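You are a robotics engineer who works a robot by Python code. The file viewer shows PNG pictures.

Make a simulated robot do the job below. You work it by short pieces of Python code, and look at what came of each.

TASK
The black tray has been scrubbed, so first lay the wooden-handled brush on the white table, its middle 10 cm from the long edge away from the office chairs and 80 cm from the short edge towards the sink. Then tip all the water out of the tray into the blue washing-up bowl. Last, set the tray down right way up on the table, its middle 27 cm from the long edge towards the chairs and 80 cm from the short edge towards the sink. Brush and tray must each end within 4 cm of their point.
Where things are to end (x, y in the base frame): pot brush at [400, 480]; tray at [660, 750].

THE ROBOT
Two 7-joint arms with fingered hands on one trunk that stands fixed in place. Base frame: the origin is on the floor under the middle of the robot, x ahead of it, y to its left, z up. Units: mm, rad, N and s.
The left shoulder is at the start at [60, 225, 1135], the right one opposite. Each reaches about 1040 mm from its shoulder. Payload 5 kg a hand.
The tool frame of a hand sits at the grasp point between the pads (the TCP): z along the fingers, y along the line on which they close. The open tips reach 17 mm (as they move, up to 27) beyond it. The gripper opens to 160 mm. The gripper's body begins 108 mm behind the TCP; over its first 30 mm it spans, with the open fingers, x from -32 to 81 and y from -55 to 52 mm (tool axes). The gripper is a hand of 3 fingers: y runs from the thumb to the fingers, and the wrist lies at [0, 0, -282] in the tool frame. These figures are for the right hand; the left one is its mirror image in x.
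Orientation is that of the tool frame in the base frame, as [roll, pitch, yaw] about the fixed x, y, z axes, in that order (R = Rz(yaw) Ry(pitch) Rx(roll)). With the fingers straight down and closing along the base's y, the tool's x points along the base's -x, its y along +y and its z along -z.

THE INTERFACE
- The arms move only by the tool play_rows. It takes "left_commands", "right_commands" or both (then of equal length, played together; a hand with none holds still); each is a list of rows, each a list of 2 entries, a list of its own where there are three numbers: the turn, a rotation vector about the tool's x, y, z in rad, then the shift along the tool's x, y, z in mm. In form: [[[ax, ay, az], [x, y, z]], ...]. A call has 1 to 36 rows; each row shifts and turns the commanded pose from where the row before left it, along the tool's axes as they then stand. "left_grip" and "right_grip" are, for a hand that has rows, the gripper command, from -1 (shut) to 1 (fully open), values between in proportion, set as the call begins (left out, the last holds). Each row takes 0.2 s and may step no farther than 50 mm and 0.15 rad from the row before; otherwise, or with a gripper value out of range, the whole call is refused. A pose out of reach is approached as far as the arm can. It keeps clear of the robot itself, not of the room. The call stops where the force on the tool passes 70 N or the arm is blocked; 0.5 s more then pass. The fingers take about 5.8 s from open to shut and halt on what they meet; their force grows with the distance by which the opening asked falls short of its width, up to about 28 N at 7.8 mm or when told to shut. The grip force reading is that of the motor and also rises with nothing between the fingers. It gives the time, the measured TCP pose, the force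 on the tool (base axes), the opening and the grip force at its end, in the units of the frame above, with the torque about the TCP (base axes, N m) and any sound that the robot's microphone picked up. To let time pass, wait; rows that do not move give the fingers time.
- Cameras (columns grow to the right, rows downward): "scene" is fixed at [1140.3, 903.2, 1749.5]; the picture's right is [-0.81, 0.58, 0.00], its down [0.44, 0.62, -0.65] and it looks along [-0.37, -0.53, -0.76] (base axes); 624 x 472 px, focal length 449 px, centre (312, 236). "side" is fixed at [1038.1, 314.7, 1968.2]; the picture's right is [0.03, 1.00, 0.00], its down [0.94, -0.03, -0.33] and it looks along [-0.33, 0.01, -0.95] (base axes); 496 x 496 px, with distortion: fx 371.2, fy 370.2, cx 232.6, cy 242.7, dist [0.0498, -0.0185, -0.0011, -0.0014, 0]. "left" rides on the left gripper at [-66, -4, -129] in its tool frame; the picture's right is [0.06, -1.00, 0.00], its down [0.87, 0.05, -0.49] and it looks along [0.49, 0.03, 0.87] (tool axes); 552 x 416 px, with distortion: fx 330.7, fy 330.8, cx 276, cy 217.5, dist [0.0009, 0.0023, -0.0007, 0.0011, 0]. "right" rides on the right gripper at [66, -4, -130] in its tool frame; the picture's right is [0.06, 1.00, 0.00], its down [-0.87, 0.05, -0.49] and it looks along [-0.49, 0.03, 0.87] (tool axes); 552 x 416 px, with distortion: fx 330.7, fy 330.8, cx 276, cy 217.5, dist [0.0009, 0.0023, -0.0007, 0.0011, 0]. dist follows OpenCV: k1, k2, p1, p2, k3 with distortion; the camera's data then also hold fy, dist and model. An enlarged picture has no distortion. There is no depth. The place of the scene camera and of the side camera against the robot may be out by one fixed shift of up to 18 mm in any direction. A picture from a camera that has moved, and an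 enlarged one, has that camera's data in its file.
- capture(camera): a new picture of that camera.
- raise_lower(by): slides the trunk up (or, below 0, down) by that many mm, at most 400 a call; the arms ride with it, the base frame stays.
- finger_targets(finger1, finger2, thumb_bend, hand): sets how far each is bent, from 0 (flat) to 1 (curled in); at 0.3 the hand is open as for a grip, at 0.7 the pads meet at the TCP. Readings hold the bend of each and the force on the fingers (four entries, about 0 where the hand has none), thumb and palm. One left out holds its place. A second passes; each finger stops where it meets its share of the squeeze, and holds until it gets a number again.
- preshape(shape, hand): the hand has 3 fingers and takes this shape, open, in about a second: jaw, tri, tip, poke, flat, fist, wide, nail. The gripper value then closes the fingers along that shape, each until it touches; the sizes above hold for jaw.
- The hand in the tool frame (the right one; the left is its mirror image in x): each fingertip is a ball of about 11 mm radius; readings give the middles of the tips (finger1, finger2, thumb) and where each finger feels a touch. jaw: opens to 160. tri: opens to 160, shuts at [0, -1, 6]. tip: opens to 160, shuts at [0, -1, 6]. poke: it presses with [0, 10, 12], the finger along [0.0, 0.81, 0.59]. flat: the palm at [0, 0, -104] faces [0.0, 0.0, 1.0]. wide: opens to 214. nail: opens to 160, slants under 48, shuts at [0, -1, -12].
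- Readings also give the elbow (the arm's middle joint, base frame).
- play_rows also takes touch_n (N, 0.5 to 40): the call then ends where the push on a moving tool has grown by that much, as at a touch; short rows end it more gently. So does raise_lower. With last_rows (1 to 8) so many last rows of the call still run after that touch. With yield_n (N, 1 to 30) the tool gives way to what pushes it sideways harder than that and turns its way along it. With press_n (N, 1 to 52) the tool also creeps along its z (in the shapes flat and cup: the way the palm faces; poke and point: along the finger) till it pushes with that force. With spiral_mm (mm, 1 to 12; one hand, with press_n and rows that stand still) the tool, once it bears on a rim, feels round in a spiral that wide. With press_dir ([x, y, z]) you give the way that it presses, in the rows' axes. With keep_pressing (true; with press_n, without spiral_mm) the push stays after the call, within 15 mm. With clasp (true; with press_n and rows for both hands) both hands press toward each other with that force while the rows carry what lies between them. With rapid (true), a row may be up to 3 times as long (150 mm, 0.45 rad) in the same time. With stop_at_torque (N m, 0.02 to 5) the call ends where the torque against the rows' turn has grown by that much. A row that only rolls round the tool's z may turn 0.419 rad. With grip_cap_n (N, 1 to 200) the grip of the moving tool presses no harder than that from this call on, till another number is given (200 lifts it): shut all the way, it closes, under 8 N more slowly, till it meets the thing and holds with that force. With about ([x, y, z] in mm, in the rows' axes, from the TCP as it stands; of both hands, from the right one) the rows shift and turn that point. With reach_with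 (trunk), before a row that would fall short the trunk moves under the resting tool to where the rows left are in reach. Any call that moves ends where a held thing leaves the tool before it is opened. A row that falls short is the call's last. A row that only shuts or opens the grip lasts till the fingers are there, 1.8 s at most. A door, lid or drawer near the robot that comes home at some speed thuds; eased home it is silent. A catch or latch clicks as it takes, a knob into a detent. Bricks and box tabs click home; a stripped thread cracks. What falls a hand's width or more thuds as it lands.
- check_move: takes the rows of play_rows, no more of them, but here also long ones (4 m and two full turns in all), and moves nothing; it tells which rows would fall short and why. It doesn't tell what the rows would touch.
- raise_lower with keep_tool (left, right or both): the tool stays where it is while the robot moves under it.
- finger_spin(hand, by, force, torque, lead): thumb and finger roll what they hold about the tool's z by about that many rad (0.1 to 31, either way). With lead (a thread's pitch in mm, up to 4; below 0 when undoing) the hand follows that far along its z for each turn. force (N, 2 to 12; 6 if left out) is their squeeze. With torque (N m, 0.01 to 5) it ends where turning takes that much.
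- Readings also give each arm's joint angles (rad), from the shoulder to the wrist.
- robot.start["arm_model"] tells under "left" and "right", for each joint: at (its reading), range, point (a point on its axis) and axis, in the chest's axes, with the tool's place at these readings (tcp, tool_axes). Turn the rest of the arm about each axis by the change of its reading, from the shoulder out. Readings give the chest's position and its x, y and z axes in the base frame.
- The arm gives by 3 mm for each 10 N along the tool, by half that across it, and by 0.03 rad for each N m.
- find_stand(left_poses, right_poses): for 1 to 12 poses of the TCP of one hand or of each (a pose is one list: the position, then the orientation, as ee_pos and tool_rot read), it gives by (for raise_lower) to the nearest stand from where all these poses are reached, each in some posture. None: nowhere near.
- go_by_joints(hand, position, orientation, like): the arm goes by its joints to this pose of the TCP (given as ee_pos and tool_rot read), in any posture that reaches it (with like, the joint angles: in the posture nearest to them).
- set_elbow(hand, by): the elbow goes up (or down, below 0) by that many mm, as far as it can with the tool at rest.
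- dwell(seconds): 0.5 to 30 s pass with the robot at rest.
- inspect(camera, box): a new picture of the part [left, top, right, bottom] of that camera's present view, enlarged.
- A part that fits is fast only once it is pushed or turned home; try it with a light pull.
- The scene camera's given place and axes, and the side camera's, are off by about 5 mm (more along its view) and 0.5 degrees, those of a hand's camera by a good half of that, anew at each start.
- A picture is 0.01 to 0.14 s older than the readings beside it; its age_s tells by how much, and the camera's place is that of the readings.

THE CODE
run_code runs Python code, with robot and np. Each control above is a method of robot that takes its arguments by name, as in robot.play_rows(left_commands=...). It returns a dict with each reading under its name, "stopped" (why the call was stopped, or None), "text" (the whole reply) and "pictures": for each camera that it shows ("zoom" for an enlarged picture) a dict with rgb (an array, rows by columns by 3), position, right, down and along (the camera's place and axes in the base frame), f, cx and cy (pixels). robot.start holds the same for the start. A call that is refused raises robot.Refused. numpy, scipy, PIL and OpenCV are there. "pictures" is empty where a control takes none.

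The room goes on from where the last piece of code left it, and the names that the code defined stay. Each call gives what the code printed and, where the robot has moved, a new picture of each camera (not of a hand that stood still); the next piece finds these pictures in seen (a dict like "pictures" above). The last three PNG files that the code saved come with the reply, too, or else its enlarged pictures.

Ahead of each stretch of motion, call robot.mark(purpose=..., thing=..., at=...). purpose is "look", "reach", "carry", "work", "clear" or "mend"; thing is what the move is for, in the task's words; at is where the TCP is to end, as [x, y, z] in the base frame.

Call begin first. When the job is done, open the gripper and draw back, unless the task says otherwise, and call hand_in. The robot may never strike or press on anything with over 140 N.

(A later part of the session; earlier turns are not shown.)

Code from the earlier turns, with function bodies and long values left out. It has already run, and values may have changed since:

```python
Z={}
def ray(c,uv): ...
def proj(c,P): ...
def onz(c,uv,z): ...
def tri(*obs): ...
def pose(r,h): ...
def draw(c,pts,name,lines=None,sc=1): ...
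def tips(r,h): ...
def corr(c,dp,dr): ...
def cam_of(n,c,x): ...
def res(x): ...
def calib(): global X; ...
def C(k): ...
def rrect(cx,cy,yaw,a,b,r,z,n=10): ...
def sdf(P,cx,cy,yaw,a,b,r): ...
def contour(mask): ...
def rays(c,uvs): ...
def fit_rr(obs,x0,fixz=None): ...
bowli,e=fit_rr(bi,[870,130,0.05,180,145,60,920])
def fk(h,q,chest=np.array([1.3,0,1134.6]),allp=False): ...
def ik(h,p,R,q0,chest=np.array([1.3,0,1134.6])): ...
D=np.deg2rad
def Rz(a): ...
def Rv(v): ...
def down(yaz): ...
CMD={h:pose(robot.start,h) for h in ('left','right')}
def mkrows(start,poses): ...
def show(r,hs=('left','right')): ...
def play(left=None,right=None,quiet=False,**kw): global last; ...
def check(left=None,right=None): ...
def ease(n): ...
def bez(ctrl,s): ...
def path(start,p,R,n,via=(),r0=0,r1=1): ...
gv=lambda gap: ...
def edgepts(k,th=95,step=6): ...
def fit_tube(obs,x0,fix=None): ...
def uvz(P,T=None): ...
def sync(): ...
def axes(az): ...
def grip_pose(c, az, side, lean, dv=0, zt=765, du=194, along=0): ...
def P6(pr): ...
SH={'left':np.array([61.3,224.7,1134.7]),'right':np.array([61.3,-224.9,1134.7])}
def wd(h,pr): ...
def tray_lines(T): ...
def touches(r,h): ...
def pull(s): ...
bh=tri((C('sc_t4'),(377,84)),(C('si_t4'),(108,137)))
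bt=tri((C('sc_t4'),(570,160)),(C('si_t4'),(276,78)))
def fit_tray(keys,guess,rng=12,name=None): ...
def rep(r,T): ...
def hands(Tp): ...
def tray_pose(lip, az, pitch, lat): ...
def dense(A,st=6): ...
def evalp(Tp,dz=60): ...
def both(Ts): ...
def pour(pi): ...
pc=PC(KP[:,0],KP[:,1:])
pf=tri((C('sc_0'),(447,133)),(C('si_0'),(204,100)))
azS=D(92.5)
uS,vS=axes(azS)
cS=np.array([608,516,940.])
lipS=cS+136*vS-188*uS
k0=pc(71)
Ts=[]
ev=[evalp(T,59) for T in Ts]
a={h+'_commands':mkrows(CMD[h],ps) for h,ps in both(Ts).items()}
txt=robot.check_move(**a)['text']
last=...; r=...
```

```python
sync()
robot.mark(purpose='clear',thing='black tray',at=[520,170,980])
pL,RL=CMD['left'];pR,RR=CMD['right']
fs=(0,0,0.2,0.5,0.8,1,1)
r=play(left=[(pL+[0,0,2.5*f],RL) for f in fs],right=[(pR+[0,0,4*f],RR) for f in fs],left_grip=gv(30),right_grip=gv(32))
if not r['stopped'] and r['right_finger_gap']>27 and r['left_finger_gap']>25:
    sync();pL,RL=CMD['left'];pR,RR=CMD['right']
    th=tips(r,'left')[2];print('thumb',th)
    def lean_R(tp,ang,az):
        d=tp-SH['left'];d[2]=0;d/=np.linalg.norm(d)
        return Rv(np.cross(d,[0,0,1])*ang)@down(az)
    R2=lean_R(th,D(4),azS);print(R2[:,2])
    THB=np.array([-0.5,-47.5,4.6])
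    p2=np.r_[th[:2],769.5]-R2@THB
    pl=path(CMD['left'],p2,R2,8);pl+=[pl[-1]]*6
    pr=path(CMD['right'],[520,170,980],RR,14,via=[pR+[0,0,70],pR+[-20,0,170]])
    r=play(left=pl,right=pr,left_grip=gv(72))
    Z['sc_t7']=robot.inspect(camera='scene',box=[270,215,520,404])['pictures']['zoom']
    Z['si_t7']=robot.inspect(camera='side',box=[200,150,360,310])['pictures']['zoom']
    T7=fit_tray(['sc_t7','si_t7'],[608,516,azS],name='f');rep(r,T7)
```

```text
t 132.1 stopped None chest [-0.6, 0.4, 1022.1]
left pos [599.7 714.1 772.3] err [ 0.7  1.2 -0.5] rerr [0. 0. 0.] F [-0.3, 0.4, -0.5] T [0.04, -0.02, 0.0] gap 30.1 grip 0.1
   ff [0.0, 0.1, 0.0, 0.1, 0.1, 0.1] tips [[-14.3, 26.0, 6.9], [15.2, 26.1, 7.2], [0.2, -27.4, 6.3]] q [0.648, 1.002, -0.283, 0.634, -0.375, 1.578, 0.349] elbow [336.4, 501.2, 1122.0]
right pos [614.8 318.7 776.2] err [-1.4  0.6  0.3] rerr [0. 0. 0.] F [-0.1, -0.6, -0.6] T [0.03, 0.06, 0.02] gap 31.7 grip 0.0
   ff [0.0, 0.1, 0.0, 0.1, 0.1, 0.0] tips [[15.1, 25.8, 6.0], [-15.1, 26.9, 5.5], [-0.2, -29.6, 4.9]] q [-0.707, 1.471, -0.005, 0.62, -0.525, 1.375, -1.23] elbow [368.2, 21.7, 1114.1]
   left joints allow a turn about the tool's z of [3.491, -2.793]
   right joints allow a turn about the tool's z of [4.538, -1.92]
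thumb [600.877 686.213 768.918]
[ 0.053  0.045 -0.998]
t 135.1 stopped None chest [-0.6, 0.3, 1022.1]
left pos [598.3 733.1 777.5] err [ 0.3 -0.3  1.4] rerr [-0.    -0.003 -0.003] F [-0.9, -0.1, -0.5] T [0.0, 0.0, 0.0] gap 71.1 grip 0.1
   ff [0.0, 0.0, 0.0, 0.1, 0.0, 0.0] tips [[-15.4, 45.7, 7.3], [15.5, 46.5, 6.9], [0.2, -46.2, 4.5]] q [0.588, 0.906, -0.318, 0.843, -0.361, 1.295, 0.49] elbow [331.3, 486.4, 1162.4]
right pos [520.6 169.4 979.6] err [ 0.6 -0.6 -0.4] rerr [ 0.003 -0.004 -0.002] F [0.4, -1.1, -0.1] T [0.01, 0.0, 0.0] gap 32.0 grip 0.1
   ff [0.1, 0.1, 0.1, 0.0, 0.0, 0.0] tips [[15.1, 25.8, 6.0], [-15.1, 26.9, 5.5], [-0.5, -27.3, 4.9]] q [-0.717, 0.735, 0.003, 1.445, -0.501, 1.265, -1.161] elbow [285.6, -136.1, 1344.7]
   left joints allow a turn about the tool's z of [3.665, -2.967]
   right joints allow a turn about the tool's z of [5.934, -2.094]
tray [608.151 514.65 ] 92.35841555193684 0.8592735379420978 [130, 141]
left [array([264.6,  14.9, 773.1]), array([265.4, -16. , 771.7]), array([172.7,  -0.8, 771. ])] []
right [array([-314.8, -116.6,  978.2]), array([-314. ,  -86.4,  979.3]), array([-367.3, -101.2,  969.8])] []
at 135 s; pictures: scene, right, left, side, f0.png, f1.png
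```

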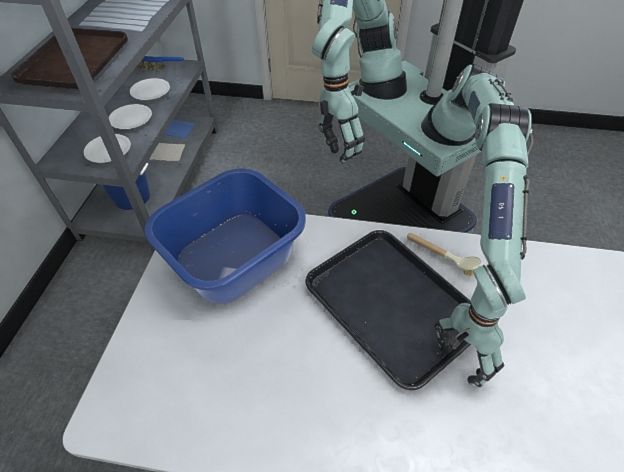

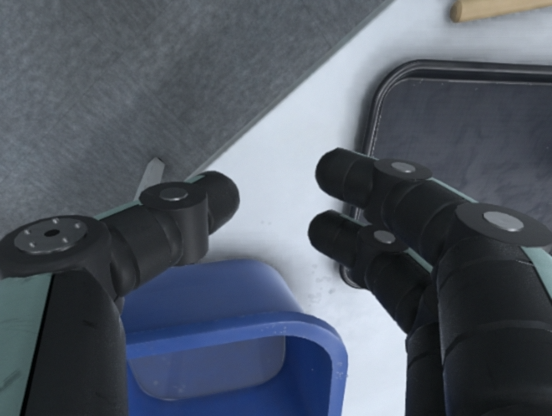

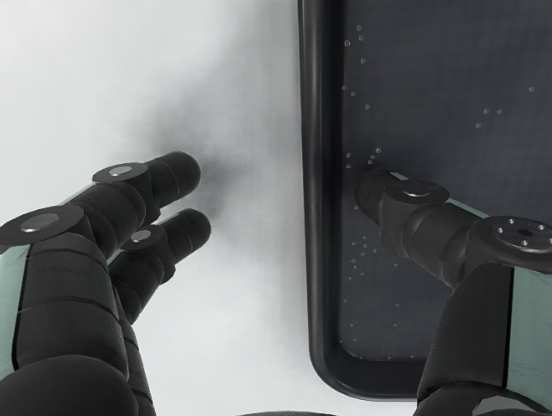

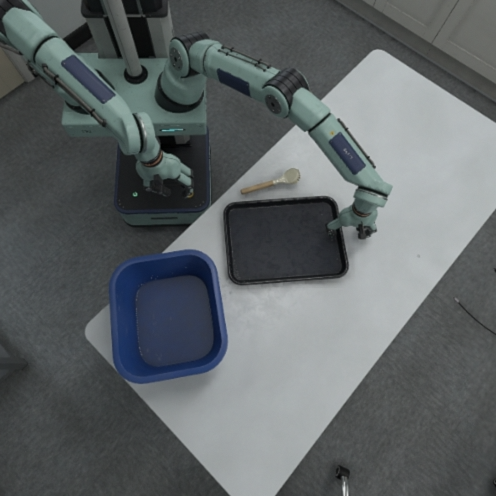

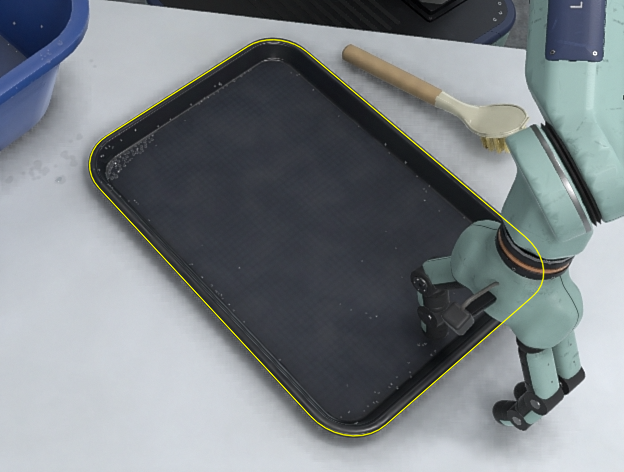

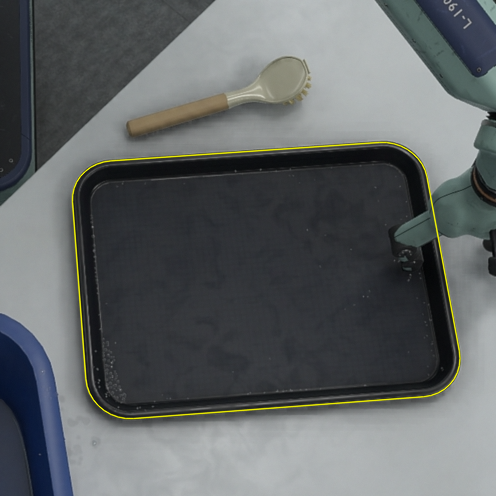

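```python
sync()
from scipy.optimize import brentq,fsolve
SH['left']=np.array([59.4,225,1022.2])
THB=np.array(last['left_fingertips'][2]);RC=182.
def trail(T,p1,L=350,frac=1):
    p0=T[:2]+RC*axes(T[2])[0][:2];d=p1-p0;S=np.linalg.norm(d);da=np.arctan2(d[1],d[0])
    az=da+2*np.arctan(np.tan((T[2]-da)/2)*np.exp(-S*frac/L));p=p0+d*frac
    return p-RC*axes(az)[0][:2],az,p
p1=fsolve(lambda p:trail(T7,p)[0]-[660,750],[690,930]);print(p1,np.rad2deg(trail(T7,p1)[1]))
def thumb_pose(tp,az,ang):
    R=lean_R(tp,ang,az);return tp-R@THB,R
def need(tp,az,w):
    f=lambda a:np.linalg.norm((lambda q:q[0]-282*q[1][:,2])(thumb_pose(tp,az,a))-SH['left'])-w
    return brentq(f,D(-15),D(70))
th=tips(last,'left')[2];w0=wd('left',CMD['left']);print(w0)
def push(f):
    tp=th+(np.r_[p1,0]-np.r_[th[:2],0])*f;tp[2]=th[2]+(768-th[2])*min(1,f/0.03)
    az=trail(T7,p1,frac=f)[1];a=need(tp,az,w0+(738-w0)*f);return thumb_pose(tp,az,a),a
for f in (0,0.3,0.65,1):
    (p,R),a=push(f);print(f,p.round(),np.rad2deg(a).round(1),(p+np.array(last['left_fingertips'])@R.T)[:,2].round(1),(p+np.array([[0,-60,-20],[0,-72,-55],[60,0,-110]])@R.T)[:,2].round())
check(left=[push(f)[0] for f in np.linspace(0.05,1,20)])
robot.mark(purpose='carry',thing='black tray',at=push(1)[0][0].round().tolist())
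r=play(left=[push(0.65*s)[0] for s in ease(20)])
Z['sc_t8']=robot.inspect(camera='scene',box=[305,260,575,464])['pictures']['zoom']
Z['si_t8']=robot.inspect(camera='side',box=[250,165,420,335])['pictures']['zoom']
c,az,_=trail(T7,p1,frac=0.64);print(c,np.rad2deg(az))
T8=fit_tray(['sc_t8','si_t8'],[c[0],c[1],az],rng=16,name='f');rep(r,T8)
```

```text
[689.648 929.569] 80.62464128517348
721.4
0 [598. 733. 778.] 4.1 [773.2 771.9 771. ] [795. 829. 884.]
0.3 [627. 804. 782.] 17.5 [788.3 782.3 768. ] [788. 819. 874.]
0.65 [657. 884. 792.] 34.1 [811.7 801.7 768. ] [782. 806. 863.]
1 [684. 960. 802.] 54.3 [836.1 823.5 768. ] [773. 785. 840.]
every row is in reach
left fingertips at the last pose, as now bent (base frame): [[697.0, 992.0, 835.0], [672.0, 1002.0, 822.0], [690.0, 929.0, 766.0]]
t 139.5 stopped None chest [-0.8, 0.0, 1022.1]
left pos [656.4 884.1 793.4] err [-1.  -0.2  1.2] rerr [-0.007 -0.003  0.003] F [-2.5, -2.0, 4.0] T [-0.25, 0.1, -0.06] gap 72.5 grip 0.1
   ff [0.0, 0.0, 0.0, 0.0, 5.2, 0.0] tips [[-15.4, 45.7, 7.3], [15.5, 46.5, 6.9], [0.4, -49.2, 4.9]] q [0.737, 0.963, -0.213, 0.745, -0.218, 0.688, 0.457] elbow [319.2, 518.4, 1126.9]
   left_touch [None, None, [5.6, -51.6, 17.4]]
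   left joints allow a turn about the tool's z of [3.665, -2.967]
[638.468 664.672] 83.9616669270052
tray [635.961 658.967] 83.6779356522938 0.8084771183186363 [129, 134]
left [array([269. ,   8.3, 812.6]), array([271.8, -20.8, 802.5]), array([184.1,   1.3, 767.8])] [None, None, array([187.9,   1. , 754.5])]
right [array([-475.3,  -79.6,  977.9]), array([-470. ,  -49.9,  978.9]), array([-524.9,  -56.5,  969.7])] []
at 139 s; pictures: scene, left, side, f0.png, f1.png
```

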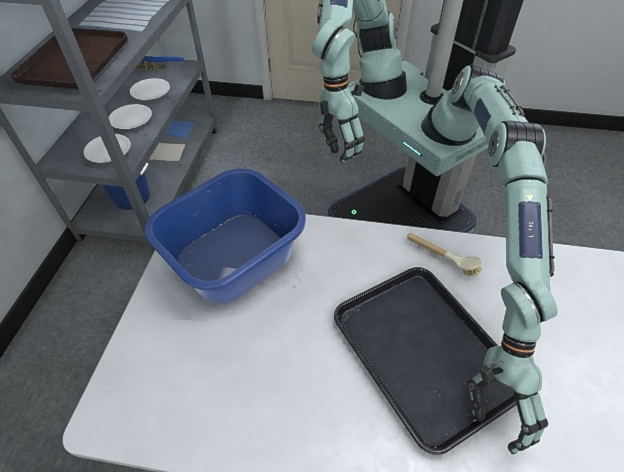

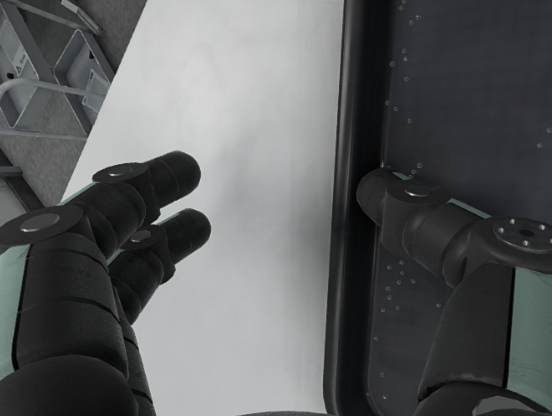

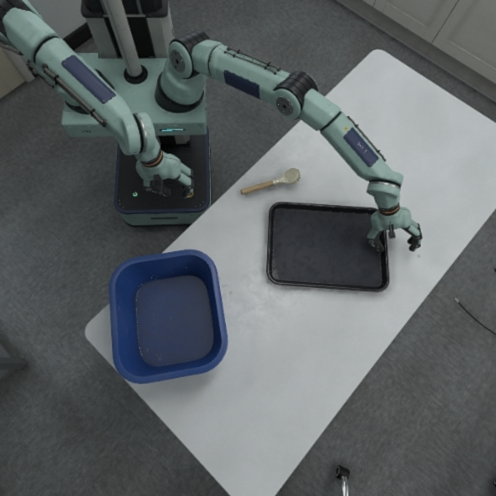

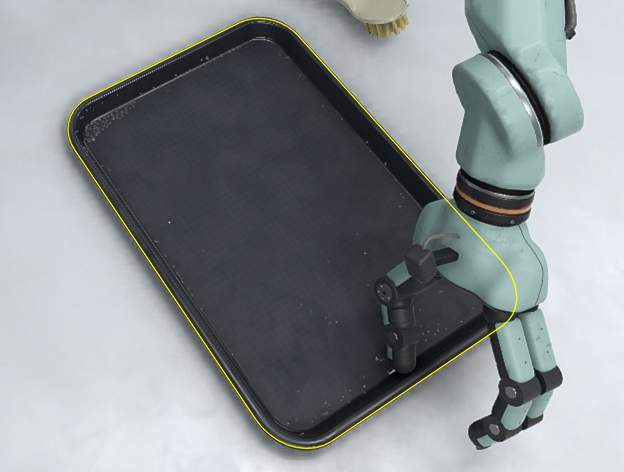

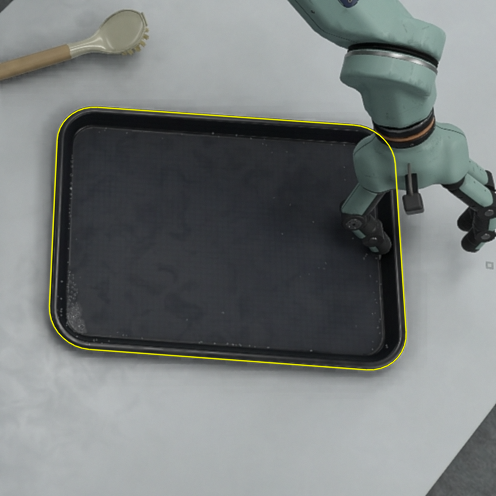

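```python
sync()
THB=np.array(last['left_fingertips'][2]);RC=184.5
p1=fsolve(lambda p:trail(T8,p)[0]-[660,750],[690,930]);print(p1)
th=tips(last,'left')[2];w0=wd('left',CMD['left'])
def push(f):
    tp=th+(np.r_[p1,0]-np.r_[th[:2],0])*f;tp[2]=th[2]+(769.5-th[2])*min(1,f/0.1)
    az=trail(T8,p1,frac=f)[1];a=need(tp,az,w0+(744-w0)*f);return thumb_pose(tp,az,a),a
(p,R),a=push(1);print(p,np.rad2deg(a),(p+np.array([[0,-60,-20],[0,-72,-55]])@R.T)[:,2])
ps=[push(s)[0] for s in ease(13)]
txt=robot.check_move(left_commands=mkrows(CMD['left'],ps))['text'];print(txt)
if txt.startswith('every row'):
    r=play(left=ps)
    Z['sc_t9']=robot.inspect(camera='scene',box=[325,275,585,472])['pictures']['zoom']
    Z['si_t9']=robot.inspect(camera='side',box=[270,170,440,340])['pictures']['zoom']
    T9=fit_tray(['sc_t9','si_t9'],[660,750,trail(T8,p1)[1]],rng=16,name='f');rep(r,T9)
```

```text
[692.131 931.681]
[686.989 964.307 806.295] 53.77870861456359 [776.98  789.434]
every row is in reach
left fingertips at the last pose, as now bent (base frame): [[702.0, 996.0, 838.0], [677.0, 1006.0, 825.0], [693.0, 931.0, 767.0]]
t 143.0 stopped None chest [-0.7, 0.2, 1022.1]
left pos [688.3 963.2 804.4] err [ 1.3 -1.1 -1.9] rerr [ 0.004  0.002 -0.003] F [-0.5, -1.5, 1.1] T [-0.04, 0.02, 0.01] gap 71.2 grip 0.2
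   ff [0.0, 0.0, 0.0, 0.0, 1.0, 0.0] tips [[-15.4, 45.7, 7.3], [15.5, 46.5, 6.9], [-0.2, -48.9, 5.8]] q [0.817, 1.091, -0.152, 0.607, -0.157, 0.276, 0.471] elbow [312.3, 537.4, 1071.4]
   left_touch [None, None, [6.7, -52.9, 17.6]]
   left joints allow a turn about the tool's z of [4.014, -3.142]
tray [659.34  752.488] 79.81862704227538 0.7707706372846954 [93, 129]
left [array([246.8,  -0.3, 838.1]), array([252.8, -28. , 825.8]), array([182.1,   2.7, 767.4])] [None, None, array([188.7,   2.4, 754.8])]
right [array([-575.6,  -53.8,  977.8]), array([-568.2,  -24.5,  978.8]), array([-623.5,  -27.5,  969.6])] []
at 143 s; pictures: scene, left, side, f0.png, f1.png
```

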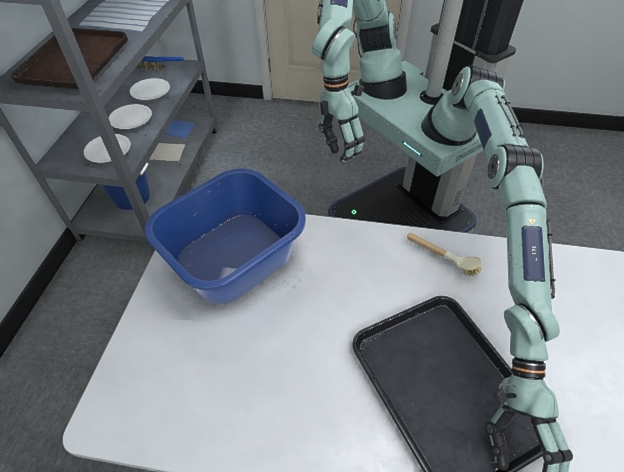

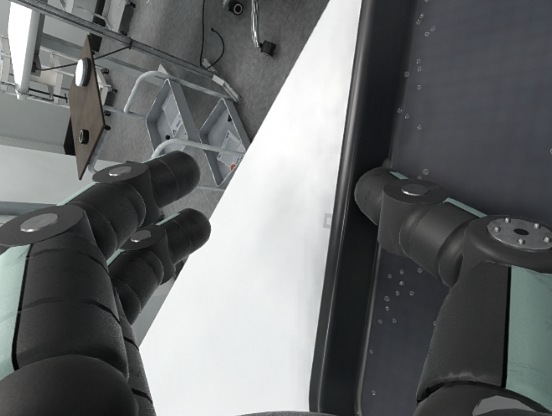

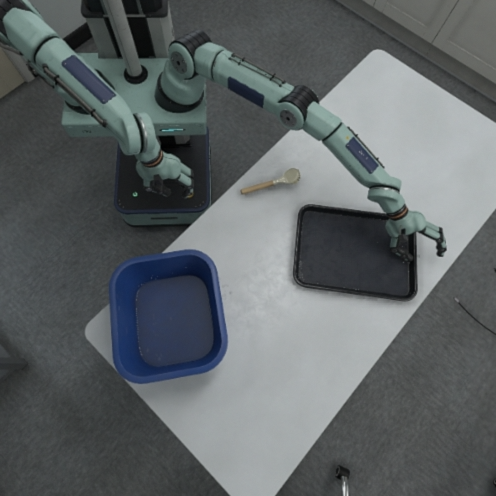

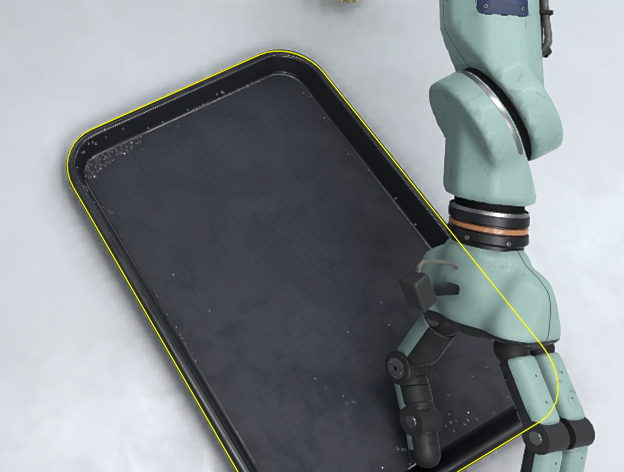

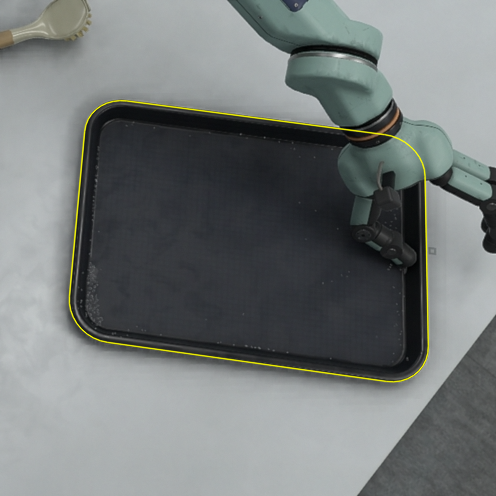

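```python
sync()
pL,RL=CMD['left'];pe=np.array([470,720,1000.])
robot.mark(purpose='clear',thing='black tray',at=pe.tolist())
st=(pL+[-1,-3,6],RL)
pl=[st]+path(st,pe,lean_R(pe,D(25),D(85)),16,via=[pL+[-15,-25,110]],r0=0.15)
txt=robot.check_move(left_commands=mkrows(CMD['left'],pl))['text'];print(txt)
if txt.startswith('every row'):
    r=play(left=pl,right=[CMD['right']]*len(pl),left_grip=1,right_grip=1)
    Z['sc_tA']=robot.inspect(camera='scene',box=[300,215,640-16,472])['pictures']['zoom']
    Z['si_tA']=robot.inspect(camera='side',box=[230,135,440,345])['pictures']['zoom']
    Z['sc_bA']=robot.inspect(camera='scene',box=[130,160,325,310])['pictures']['zoom']
    TA=fit_tray(['sc_tA','si_tA'],T9[:3])
    mk=[bh[0],bt[0],[660,750,753]]
    draw(C('sc_tA'),mk,'a.png');draw(C('si_tA'),mk,'b.png');draw(C('sc_bA'),None,'c.png',[rrect(*bowli)])
```

```text
every row is in reach
left fingertips at the last pose, as now bent (base frame): [[489.0, 763.0, 1013.0], [460.0, 766.0, 1006.0], [471.0, 676.0, 977.0]]
t 146.9 stopped None chest [-0.8, 0.3, 1022.1]
left pos [470.3 719.6 999.9] err [ 0.3 -0.4 -0.1] rerr [ 0.003  0.    -0.   ] F [0.5, -0.4, 0.2] T [-0.02, -0.02, -0.01] gap 159.7 grip 0.0
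   ff [0.1, 0.0, 0.1, 0.0, 0.1, 0.0] tips [[-15.1, 91.3, 6.0], [14.9, 90.5, 5.8], [-0.4, -92.2, 4.8]] q [0.253, 0.159, -0.543, 1.644, -0.503, 0.799, 0.627] elbow [148.0, 401.0, 1375.7]
right pos [520.5 169.6 979.4] err [-0.1  0.   0.1] rerr [0. 0. 0.] F [0.1, -0.6, 0.0] T [0.01, 0.04, 0.02] gap 159.3 grip 0.1
   ff [0.1, 0.0, 0.1, 0.1, 0.0, 0.1] tips [[14.7, 91.0, 6.6], [-14.9, 90.6, 6.6], [-0.3, -91.7, 5.1]] q [-0.717, 0.737, 0.003, 1.442, -0.503, 1.271, -1.162] elbow [284.8, -137.3, 1341.8]
   left joints allow a turn about the tool's z of [3.665, -4.189]
   right joints allow a turn about the tool's z of [5.934, -2.094]
tray [659.174 752.459] 79.86207461768124 0.5465259668628845 [106, 141]
at 147 s; pictures: scene, right, left, side, a.png, b.png, c.png
```

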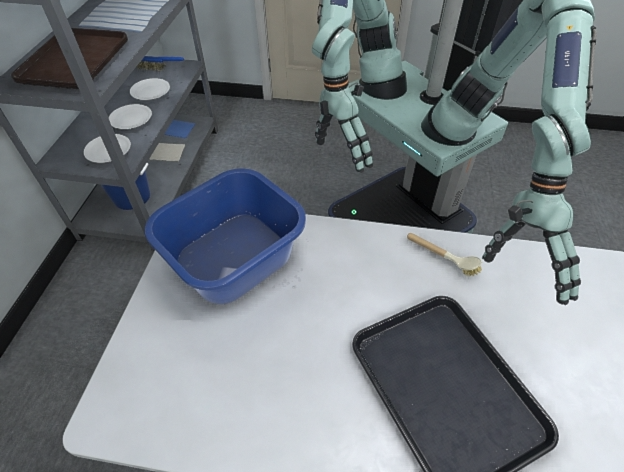

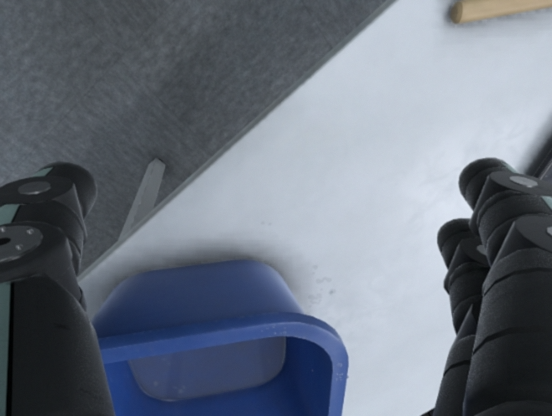

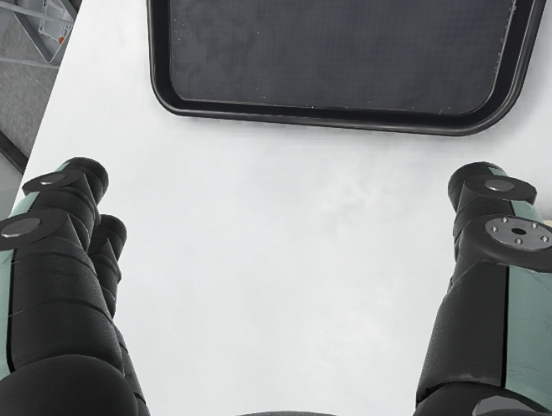

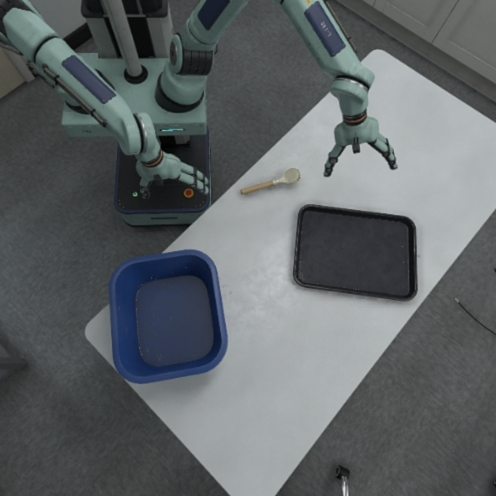

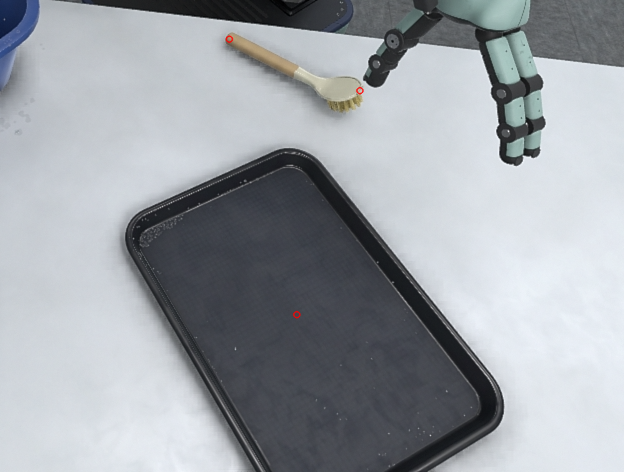

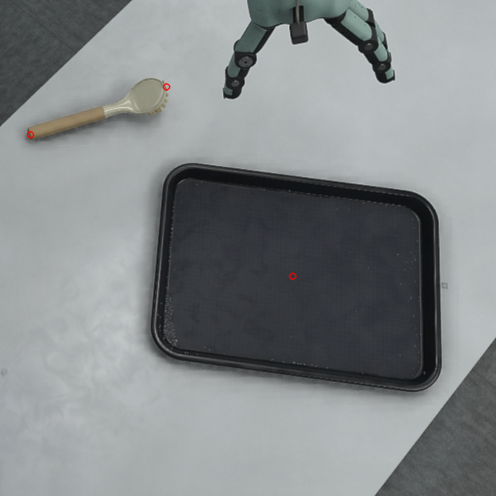

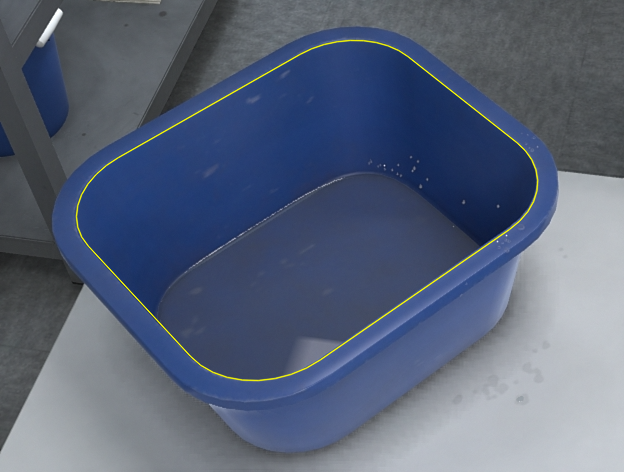

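Request:
hand_in()

```text
Handed in.
```

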